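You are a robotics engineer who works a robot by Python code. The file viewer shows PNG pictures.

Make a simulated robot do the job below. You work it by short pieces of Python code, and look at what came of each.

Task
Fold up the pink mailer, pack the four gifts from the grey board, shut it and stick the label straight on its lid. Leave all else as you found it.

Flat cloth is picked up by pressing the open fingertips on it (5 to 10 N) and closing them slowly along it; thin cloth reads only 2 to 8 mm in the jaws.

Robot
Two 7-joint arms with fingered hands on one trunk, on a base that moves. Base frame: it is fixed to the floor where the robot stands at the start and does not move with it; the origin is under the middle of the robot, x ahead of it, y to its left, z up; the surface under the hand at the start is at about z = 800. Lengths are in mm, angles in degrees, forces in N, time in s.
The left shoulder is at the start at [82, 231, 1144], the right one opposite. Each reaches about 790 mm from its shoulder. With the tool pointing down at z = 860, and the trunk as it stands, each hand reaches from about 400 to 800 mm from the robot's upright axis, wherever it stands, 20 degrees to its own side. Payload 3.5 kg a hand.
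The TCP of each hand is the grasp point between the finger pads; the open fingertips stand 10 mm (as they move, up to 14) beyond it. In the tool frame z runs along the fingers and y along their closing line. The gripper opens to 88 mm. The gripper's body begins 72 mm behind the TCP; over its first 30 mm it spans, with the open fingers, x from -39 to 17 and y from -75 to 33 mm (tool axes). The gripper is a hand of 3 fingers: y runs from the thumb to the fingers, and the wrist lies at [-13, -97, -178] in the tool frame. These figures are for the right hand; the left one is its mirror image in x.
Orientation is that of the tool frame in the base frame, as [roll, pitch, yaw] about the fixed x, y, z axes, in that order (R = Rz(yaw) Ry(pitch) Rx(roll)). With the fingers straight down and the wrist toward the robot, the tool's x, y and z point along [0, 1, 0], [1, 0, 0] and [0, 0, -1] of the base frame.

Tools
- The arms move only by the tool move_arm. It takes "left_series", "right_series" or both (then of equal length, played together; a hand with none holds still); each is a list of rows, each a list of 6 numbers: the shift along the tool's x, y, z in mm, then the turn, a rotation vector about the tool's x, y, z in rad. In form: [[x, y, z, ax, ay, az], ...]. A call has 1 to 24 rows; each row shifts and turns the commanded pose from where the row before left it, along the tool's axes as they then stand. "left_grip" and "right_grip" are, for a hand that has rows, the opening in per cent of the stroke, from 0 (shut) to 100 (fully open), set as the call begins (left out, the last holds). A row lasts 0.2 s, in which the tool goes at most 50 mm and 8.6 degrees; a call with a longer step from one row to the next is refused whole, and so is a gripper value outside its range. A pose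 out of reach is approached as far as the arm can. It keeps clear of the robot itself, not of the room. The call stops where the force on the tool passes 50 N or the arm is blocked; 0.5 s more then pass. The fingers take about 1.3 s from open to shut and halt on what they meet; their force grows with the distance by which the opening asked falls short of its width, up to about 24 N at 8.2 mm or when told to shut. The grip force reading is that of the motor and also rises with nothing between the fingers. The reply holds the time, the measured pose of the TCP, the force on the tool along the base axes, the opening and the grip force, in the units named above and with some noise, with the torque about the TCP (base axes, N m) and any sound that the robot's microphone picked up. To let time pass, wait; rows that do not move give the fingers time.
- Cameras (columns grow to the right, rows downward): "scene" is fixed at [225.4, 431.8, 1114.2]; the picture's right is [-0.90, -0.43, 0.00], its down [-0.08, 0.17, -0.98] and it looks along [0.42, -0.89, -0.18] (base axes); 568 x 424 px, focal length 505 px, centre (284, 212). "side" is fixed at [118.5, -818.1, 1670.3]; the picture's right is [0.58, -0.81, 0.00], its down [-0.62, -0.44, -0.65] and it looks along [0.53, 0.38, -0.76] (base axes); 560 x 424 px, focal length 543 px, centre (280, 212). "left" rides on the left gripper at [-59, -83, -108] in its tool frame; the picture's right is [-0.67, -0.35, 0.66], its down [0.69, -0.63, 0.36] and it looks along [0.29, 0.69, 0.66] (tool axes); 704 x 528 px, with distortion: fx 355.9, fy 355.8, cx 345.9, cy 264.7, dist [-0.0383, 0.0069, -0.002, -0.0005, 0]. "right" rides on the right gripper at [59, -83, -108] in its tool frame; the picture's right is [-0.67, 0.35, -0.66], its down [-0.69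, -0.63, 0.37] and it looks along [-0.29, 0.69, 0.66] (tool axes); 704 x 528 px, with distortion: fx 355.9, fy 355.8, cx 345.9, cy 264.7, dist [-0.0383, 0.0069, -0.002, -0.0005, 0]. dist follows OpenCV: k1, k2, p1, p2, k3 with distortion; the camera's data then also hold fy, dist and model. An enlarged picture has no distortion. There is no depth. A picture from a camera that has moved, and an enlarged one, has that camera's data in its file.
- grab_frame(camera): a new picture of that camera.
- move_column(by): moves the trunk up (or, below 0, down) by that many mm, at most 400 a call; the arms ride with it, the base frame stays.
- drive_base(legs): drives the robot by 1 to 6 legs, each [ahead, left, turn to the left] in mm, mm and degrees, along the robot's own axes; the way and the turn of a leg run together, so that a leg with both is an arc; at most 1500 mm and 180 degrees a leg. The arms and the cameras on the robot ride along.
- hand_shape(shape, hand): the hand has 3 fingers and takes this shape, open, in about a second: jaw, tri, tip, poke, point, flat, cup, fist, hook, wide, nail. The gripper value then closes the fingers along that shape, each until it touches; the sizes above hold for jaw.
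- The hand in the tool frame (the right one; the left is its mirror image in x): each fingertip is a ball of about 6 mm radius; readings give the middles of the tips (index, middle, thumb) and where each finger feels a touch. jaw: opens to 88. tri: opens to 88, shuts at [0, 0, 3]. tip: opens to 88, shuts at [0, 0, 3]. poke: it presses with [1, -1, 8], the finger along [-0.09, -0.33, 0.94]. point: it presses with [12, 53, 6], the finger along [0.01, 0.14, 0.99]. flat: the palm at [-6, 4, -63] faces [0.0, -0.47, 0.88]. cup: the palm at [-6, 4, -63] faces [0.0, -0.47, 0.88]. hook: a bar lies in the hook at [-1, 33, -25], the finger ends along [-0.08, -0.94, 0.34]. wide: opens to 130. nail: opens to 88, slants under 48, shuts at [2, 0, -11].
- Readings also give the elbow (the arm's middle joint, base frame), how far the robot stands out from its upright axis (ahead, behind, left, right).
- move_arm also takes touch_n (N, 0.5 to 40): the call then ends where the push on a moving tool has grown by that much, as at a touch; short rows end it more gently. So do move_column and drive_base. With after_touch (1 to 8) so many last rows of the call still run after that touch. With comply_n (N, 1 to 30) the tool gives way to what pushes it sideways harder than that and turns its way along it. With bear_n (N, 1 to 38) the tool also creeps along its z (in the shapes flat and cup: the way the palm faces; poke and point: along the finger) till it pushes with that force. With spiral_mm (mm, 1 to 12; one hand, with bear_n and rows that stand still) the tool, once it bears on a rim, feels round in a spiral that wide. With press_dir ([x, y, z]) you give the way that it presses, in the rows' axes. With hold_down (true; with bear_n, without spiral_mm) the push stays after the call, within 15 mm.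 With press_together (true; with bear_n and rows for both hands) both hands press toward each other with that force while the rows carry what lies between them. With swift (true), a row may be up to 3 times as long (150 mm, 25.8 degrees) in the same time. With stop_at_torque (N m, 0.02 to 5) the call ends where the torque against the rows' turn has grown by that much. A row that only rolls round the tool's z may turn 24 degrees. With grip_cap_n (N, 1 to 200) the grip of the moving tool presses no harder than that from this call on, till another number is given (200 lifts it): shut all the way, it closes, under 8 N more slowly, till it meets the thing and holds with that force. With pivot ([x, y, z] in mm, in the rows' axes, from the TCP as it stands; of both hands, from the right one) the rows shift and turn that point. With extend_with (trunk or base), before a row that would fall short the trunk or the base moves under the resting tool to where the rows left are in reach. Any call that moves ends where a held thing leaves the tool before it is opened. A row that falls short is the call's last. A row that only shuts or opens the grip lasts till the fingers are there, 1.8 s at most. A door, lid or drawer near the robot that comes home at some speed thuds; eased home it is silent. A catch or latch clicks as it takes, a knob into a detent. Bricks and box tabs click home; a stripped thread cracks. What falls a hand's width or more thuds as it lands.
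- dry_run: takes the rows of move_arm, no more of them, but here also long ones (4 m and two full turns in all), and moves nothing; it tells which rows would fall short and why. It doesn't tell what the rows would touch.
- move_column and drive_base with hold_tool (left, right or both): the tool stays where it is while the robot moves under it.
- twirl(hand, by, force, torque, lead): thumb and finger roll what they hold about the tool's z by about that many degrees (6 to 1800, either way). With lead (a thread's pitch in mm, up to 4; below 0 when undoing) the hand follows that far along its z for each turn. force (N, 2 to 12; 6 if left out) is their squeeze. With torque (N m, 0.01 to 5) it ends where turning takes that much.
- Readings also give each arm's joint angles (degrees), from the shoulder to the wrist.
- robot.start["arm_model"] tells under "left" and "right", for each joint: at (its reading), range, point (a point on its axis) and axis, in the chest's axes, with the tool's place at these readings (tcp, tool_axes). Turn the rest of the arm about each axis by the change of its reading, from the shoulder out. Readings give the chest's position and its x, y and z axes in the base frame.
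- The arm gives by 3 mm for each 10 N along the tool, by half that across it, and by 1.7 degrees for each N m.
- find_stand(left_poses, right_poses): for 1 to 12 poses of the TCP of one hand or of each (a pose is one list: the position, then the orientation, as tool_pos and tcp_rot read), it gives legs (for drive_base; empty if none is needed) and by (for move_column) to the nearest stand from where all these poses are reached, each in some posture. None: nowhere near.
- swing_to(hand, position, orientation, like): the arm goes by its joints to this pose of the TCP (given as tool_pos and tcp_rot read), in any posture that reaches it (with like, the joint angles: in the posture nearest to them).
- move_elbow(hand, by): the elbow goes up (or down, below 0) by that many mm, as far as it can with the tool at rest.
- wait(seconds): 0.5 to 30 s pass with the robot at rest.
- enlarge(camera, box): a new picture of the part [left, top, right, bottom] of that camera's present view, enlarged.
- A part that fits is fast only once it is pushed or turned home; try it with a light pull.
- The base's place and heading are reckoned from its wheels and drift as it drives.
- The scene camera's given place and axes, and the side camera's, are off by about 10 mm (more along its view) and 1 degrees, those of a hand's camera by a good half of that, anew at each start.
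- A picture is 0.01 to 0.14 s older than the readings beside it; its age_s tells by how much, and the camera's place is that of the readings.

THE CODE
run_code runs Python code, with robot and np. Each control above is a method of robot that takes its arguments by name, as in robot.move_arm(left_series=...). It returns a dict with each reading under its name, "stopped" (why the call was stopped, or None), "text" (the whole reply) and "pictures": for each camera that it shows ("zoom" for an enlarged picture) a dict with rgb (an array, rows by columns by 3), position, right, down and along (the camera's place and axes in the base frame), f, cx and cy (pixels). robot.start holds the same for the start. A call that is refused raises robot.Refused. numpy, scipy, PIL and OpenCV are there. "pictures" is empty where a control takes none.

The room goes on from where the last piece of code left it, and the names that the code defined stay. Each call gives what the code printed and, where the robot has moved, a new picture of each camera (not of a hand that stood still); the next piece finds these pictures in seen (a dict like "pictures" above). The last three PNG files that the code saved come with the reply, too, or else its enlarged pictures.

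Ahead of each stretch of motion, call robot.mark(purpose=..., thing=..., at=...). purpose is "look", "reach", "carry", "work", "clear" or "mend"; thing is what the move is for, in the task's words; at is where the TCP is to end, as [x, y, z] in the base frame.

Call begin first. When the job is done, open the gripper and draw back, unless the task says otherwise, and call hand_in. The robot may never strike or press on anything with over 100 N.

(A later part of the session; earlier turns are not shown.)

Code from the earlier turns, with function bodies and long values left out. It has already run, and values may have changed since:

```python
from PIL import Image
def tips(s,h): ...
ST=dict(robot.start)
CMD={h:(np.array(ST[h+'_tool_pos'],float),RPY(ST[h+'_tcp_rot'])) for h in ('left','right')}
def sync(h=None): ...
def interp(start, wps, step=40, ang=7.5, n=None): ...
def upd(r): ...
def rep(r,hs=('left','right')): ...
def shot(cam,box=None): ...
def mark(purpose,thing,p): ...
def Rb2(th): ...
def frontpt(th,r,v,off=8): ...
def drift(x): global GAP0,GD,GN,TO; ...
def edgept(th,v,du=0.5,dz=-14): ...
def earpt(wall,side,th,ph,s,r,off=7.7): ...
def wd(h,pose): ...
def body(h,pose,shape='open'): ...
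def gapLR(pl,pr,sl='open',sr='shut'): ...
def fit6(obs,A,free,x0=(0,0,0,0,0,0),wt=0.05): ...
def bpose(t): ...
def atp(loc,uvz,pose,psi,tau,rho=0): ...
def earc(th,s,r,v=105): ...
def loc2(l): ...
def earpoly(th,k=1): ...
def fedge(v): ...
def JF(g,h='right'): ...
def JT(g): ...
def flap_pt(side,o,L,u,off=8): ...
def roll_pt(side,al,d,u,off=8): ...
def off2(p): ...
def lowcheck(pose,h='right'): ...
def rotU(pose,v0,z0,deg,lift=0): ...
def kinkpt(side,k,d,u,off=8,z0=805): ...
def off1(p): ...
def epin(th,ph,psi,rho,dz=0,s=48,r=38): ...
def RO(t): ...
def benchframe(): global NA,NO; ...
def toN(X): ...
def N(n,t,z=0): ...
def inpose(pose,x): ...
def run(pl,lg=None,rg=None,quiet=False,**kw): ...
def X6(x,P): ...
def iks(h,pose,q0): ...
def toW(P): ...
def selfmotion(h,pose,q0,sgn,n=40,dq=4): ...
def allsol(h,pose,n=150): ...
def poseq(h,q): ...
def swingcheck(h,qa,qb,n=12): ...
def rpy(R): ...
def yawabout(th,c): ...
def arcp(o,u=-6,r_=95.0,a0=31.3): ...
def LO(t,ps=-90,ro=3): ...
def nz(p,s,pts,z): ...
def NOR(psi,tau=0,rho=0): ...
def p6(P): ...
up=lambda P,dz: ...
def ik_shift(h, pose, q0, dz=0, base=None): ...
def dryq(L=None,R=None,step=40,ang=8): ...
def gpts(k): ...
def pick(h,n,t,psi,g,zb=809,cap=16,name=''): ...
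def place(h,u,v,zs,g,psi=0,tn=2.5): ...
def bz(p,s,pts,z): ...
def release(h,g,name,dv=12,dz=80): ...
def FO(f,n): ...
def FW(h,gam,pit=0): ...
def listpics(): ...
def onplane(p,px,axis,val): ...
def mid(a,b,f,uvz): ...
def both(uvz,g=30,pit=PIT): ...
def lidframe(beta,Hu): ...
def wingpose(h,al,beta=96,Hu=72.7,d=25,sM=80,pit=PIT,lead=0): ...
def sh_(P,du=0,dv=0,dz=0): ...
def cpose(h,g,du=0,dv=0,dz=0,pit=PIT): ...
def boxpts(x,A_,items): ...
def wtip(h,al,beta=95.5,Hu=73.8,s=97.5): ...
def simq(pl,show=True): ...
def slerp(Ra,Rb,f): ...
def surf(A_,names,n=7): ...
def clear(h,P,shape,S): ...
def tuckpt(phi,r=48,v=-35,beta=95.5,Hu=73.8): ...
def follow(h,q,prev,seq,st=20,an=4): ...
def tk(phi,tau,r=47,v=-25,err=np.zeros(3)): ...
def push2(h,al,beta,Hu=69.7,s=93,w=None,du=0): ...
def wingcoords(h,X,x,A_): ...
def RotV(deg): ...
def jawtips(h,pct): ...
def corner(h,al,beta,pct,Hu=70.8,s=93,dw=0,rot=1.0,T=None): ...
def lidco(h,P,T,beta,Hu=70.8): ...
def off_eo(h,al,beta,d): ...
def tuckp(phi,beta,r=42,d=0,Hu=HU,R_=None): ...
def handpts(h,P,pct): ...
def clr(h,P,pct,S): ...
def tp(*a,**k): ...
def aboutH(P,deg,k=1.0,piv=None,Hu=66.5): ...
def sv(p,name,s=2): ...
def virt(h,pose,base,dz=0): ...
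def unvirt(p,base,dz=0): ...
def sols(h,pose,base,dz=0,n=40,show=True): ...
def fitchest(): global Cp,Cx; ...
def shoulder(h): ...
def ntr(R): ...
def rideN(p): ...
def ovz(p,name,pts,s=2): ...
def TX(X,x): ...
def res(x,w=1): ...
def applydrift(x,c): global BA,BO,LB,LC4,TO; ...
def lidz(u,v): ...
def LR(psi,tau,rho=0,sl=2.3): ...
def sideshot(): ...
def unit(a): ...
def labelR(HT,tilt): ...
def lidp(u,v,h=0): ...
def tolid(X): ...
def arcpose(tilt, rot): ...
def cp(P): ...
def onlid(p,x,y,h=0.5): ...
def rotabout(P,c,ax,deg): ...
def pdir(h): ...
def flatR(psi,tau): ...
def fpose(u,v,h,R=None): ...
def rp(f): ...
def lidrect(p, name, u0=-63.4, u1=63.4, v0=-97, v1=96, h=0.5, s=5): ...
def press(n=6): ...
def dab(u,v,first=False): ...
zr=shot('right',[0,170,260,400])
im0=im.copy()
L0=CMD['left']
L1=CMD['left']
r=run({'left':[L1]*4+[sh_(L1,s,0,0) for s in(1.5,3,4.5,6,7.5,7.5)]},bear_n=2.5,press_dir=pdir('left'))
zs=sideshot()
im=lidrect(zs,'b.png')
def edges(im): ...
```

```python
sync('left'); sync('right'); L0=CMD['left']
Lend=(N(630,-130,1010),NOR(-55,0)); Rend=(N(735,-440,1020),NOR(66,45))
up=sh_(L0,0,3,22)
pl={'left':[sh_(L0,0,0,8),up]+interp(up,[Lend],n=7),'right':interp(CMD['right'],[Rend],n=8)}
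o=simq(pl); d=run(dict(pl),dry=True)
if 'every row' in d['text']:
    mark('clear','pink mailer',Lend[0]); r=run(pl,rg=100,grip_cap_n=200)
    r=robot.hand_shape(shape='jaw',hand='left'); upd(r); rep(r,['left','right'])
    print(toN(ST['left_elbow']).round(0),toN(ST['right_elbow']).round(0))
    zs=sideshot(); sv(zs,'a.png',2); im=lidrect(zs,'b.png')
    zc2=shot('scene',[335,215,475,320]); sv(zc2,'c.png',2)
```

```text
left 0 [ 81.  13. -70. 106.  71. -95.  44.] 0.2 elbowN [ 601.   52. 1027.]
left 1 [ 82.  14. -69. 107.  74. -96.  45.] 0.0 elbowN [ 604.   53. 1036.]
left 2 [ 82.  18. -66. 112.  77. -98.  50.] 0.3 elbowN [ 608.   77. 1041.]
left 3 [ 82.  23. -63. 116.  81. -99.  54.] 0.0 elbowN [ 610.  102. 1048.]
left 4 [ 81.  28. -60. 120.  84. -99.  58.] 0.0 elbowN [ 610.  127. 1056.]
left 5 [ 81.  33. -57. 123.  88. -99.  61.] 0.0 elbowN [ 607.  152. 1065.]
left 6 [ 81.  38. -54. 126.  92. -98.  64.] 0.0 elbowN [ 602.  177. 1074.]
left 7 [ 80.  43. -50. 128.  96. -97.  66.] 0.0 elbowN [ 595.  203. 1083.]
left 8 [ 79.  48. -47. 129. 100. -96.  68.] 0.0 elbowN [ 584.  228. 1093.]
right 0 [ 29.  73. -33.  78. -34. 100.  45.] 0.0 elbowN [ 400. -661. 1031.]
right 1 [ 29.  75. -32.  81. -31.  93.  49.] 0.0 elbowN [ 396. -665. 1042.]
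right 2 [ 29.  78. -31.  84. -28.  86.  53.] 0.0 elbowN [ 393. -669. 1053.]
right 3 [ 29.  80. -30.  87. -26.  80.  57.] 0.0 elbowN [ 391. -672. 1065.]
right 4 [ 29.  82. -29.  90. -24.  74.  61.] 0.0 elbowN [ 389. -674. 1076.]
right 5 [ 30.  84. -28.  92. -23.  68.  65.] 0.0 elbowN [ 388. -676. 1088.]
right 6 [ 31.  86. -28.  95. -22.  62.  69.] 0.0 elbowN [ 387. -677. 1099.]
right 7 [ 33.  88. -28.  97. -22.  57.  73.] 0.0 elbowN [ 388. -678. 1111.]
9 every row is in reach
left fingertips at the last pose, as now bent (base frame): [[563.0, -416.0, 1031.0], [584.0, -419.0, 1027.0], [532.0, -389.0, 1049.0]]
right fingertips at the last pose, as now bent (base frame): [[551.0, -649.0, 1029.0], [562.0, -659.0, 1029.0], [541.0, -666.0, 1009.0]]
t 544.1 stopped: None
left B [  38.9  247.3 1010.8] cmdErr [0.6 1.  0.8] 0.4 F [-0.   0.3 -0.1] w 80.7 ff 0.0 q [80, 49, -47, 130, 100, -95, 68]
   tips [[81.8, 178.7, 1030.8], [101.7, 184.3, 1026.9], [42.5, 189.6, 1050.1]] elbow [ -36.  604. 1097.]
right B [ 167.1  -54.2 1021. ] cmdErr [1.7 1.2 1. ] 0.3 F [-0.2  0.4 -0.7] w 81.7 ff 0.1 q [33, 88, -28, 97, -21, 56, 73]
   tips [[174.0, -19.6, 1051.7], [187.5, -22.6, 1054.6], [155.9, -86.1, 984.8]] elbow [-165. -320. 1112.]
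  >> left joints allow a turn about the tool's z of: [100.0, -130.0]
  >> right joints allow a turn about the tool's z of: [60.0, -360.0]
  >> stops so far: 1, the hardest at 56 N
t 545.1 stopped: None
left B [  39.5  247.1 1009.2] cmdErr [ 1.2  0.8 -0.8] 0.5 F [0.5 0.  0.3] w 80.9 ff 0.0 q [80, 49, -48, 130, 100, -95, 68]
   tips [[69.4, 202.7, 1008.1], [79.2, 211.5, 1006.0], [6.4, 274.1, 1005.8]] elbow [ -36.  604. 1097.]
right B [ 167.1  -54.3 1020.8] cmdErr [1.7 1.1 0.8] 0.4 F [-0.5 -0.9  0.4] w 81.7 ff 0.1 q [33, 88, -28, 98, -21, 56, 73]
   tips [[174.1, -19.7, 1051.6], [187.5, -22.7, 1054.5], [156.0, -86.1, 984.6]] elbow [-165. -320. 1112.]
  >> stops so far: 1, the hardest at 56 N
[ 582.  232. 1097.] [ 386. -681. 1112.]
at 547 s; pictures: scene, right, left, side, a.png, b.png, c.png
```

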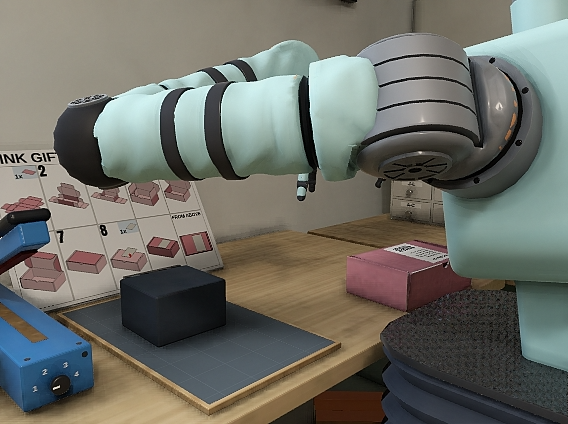

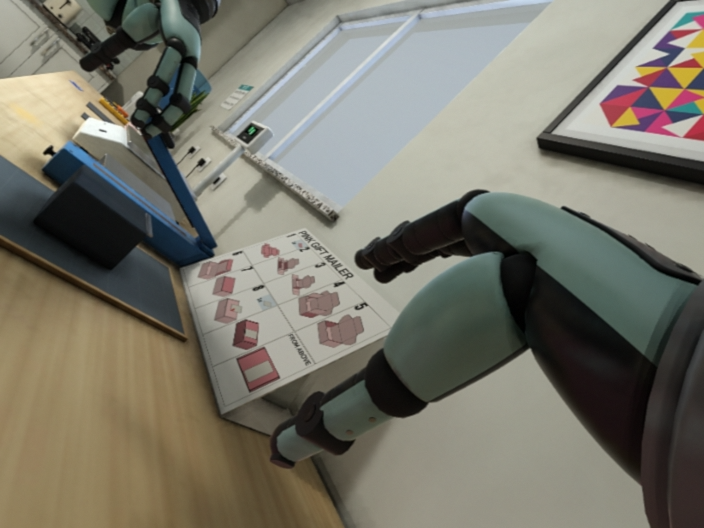

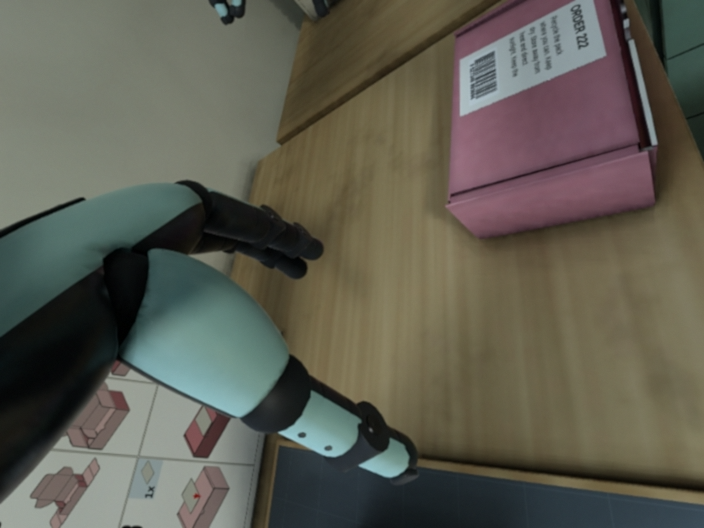

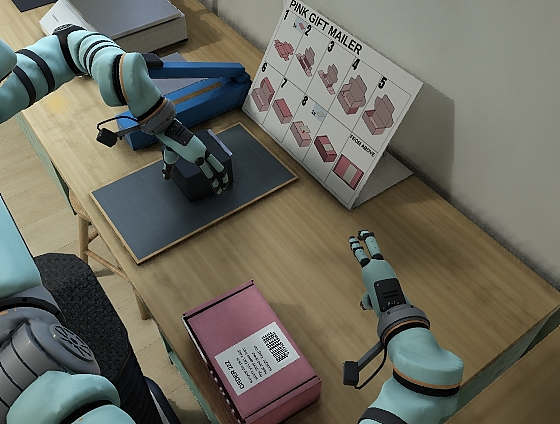

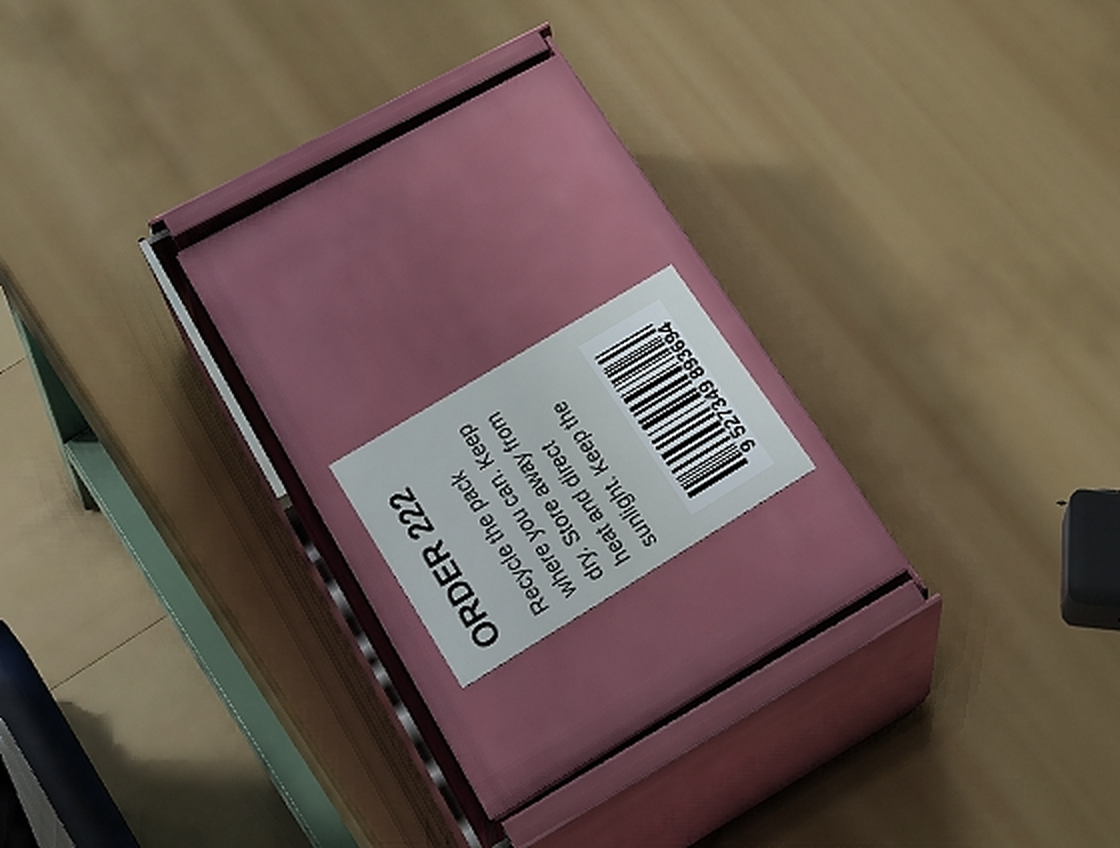

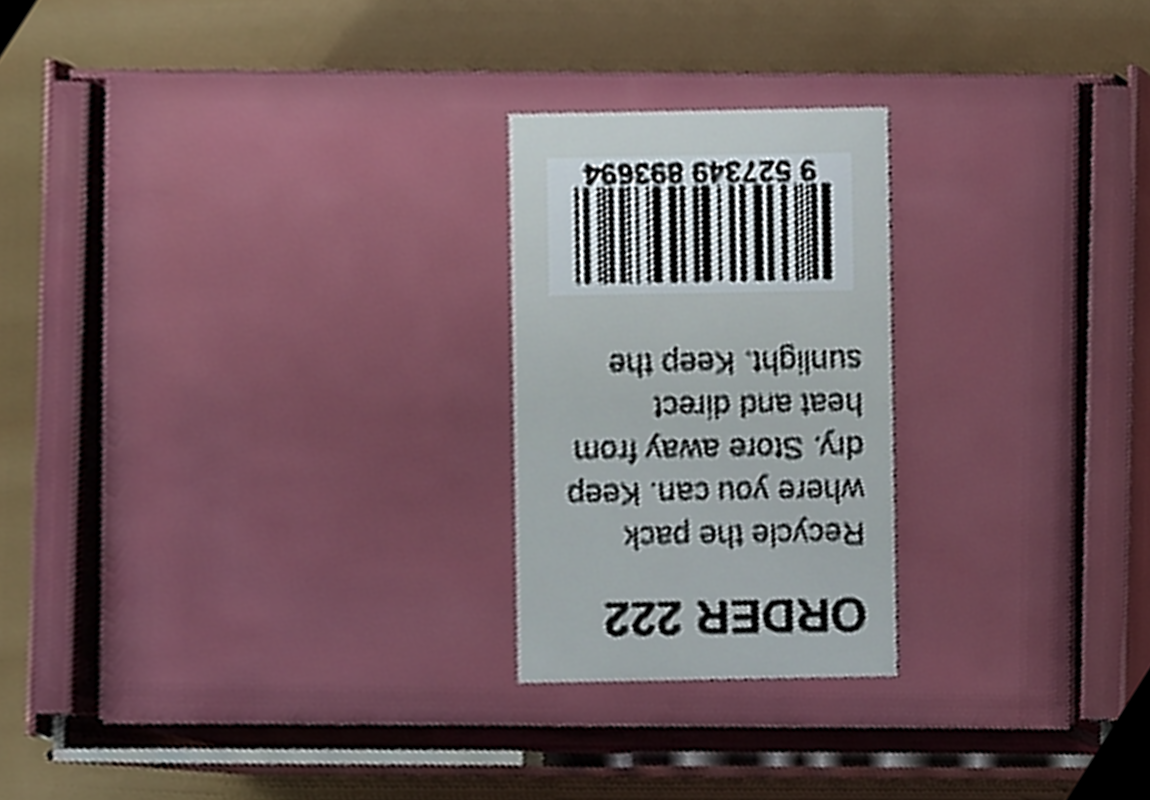

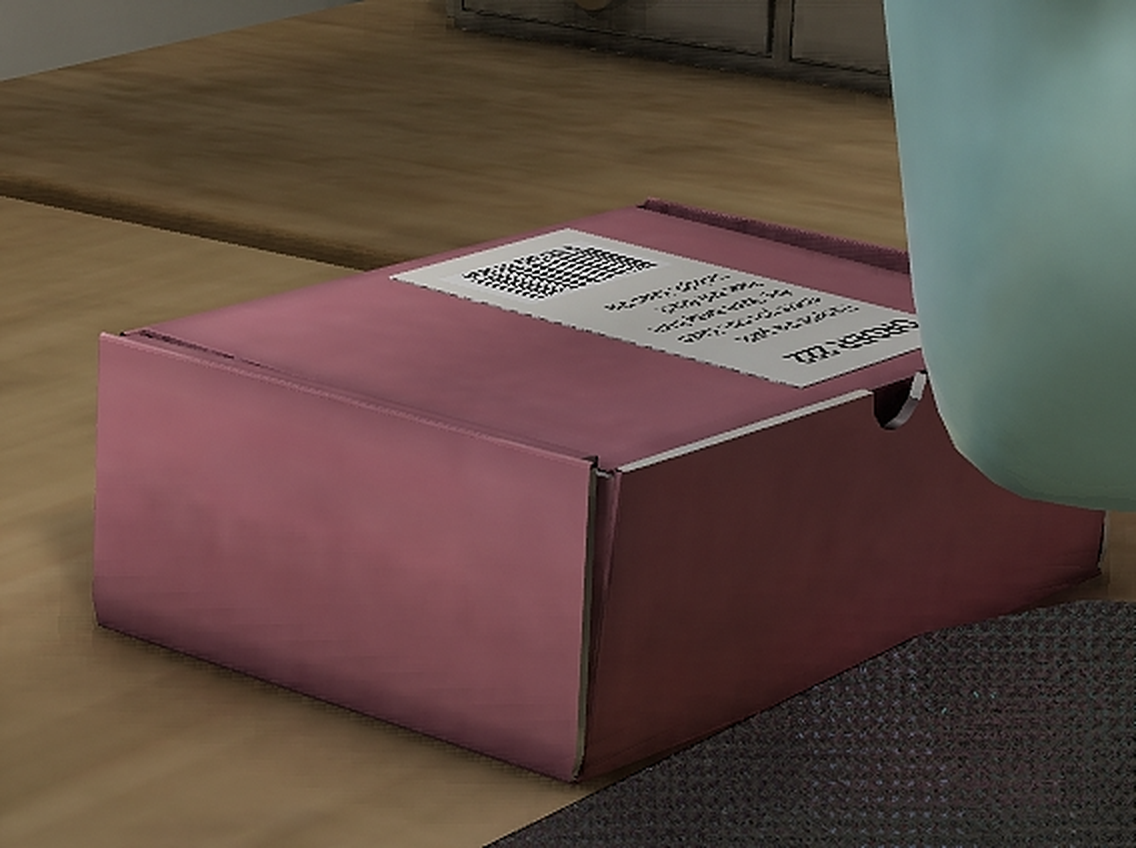

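```python
e0=edges(im)
r=robot.wait(seconds=5); upd(r); print([l for l in r['text'].split('\n') if any(k in l for k in('sound','mean','stops'))])
zs=sideshot(); im=lidrect(zs,'b.png'); e1=edges(im); print({k:round(float(e1[k]-e0[k])/5,2) for k in e0})
zl=shot('left',[430,0,690,250]); sv(zl,'a.png',1.6)
Lc={k:onlid(zs,x/2,y/2) for k,(x,y) in {'NL':(329,466),'FL':(672,264),'FR':(816,468),'NR':(464,688)}.items()}
Dc={k:onlid(zs,x/2,y/2,0) for k,(x,y) in {'FL':(179,255),'BL':(551,56),'BR':(909,568),'FR':(497,819)}.items()}
ang=lambda a,b: np.degrees(np.arctan2(*(b-a)[1::-1]))
print({k:v[:2].round(1).tolist() for k,v in Lc.items()},{k:v[:2].round(1).tolist() for k,v in Dc.items()})
print('label yaw',round((ang(Lc['NL'],Lc['FL'])+ang(Lc['NR'],Lc['FR']))/2,2),'lid yaw',round((ang(Dc['FL'],Dc['BL'])+ang(Dc['FR'],Dc['BR']))/2,2))
p0=robot.start['pictures']['side']; p9=shot('side')
Image.fromarray(np.hstack([np.asarray(p0['rgb']),np.asarray(p9['rgb'])]).astype(np.uint8)).resize((1680,636),Image.LANCZOS).save('c.png')
```

```text
['left_mean force: [-0.02, -0.01, 0.11]', 'right_mean force: [-0.06, 0.03, 0.08]', 'stops so far: 1, the hardest at 56 N']
{'lab_back': 0.0, 'lab_front': 0.0, 'lab_right_far': 0.02, 'lab_right_near': 0.0, 'wall_front': 0.0, 'gap_right_far': 0.02, 'gap_right_near': 0.02}
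{'NL': [-56.4, 11.0], 'FL': [57.6, 13.0], 'FR': [58.7, -62.9], 'NR': [-54.7, -64.9]} {'FL': [-63.5, 94.3], 'BL': [63.2, 94.3], 'BR': [64.4, -100.7], 'FR': [-64.0, -99.6]}
label yaw 1.01 lid yaw -0.22
at 557 s; pictures: scene, side, b.png, a.png, c.png
```

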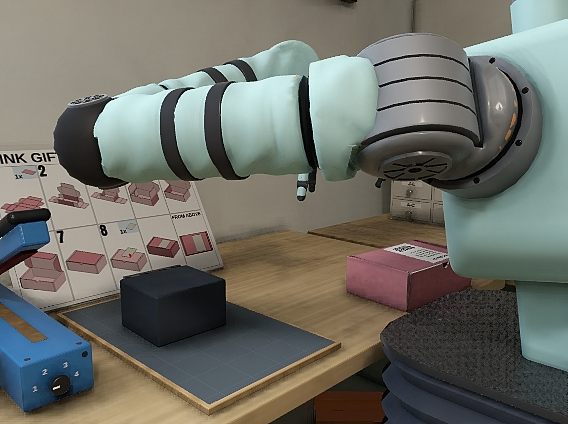

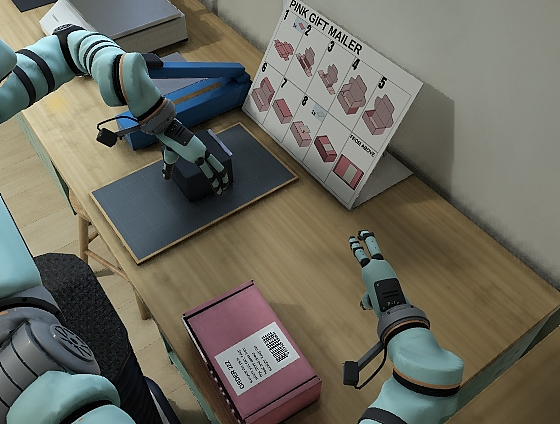

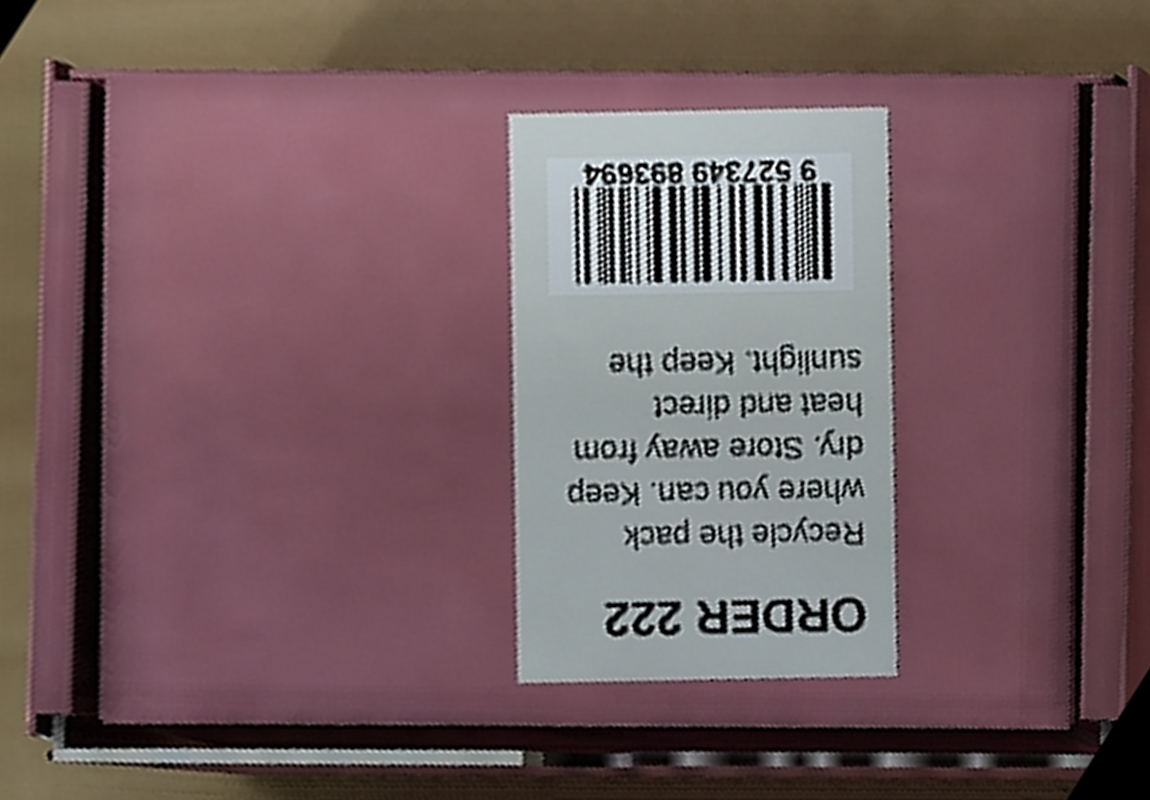

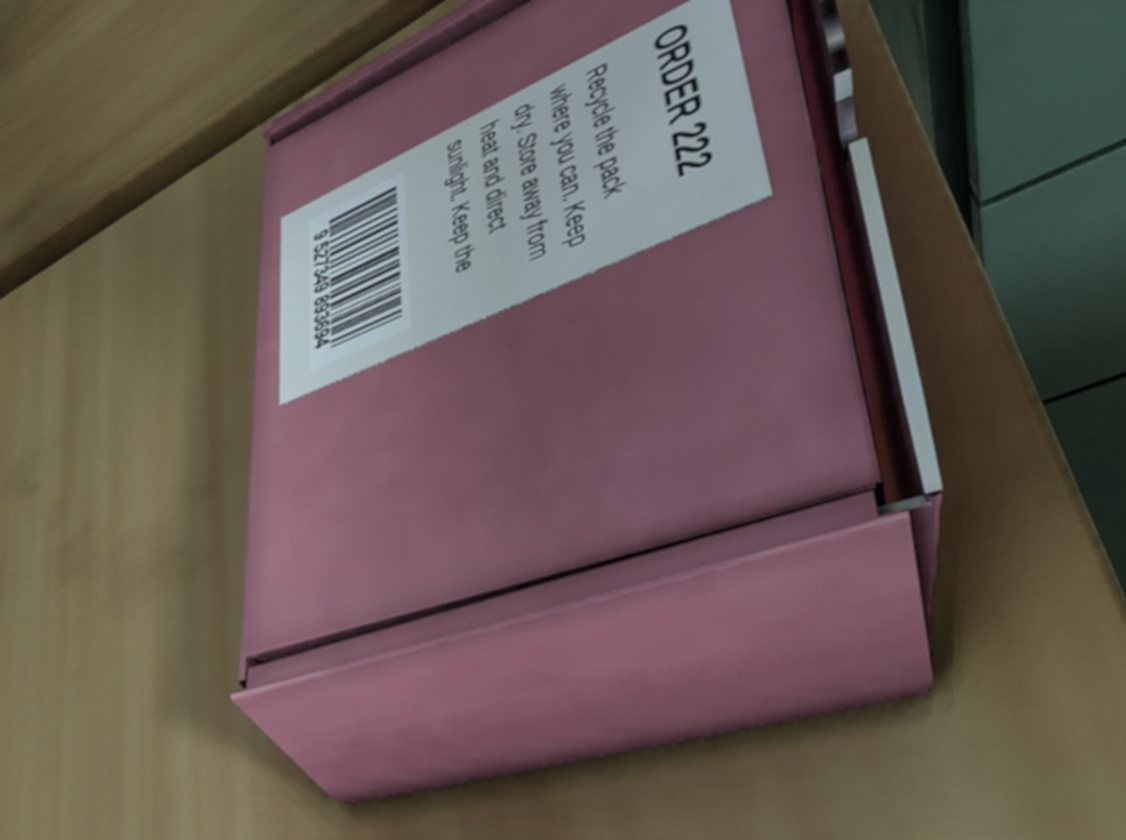

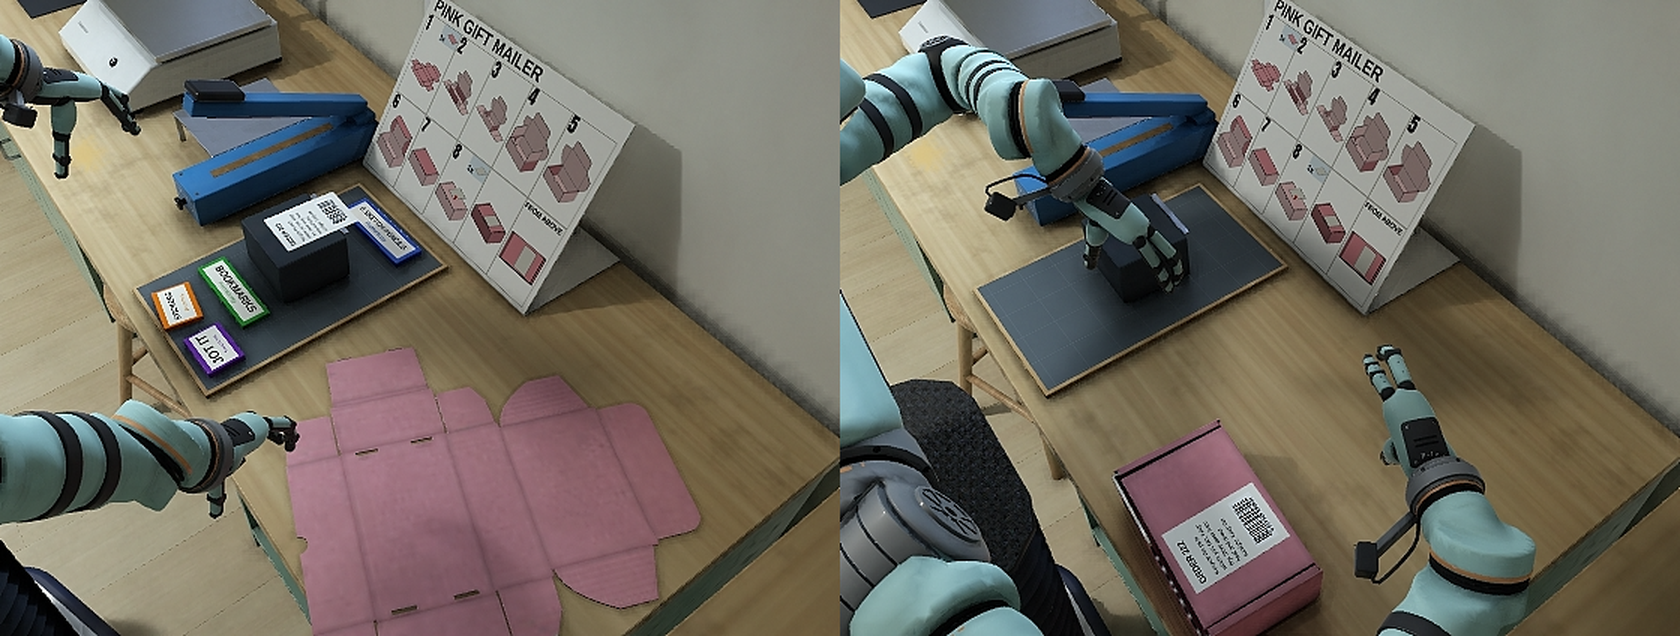

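Request:
hand_in()

```text
Handed in.
```

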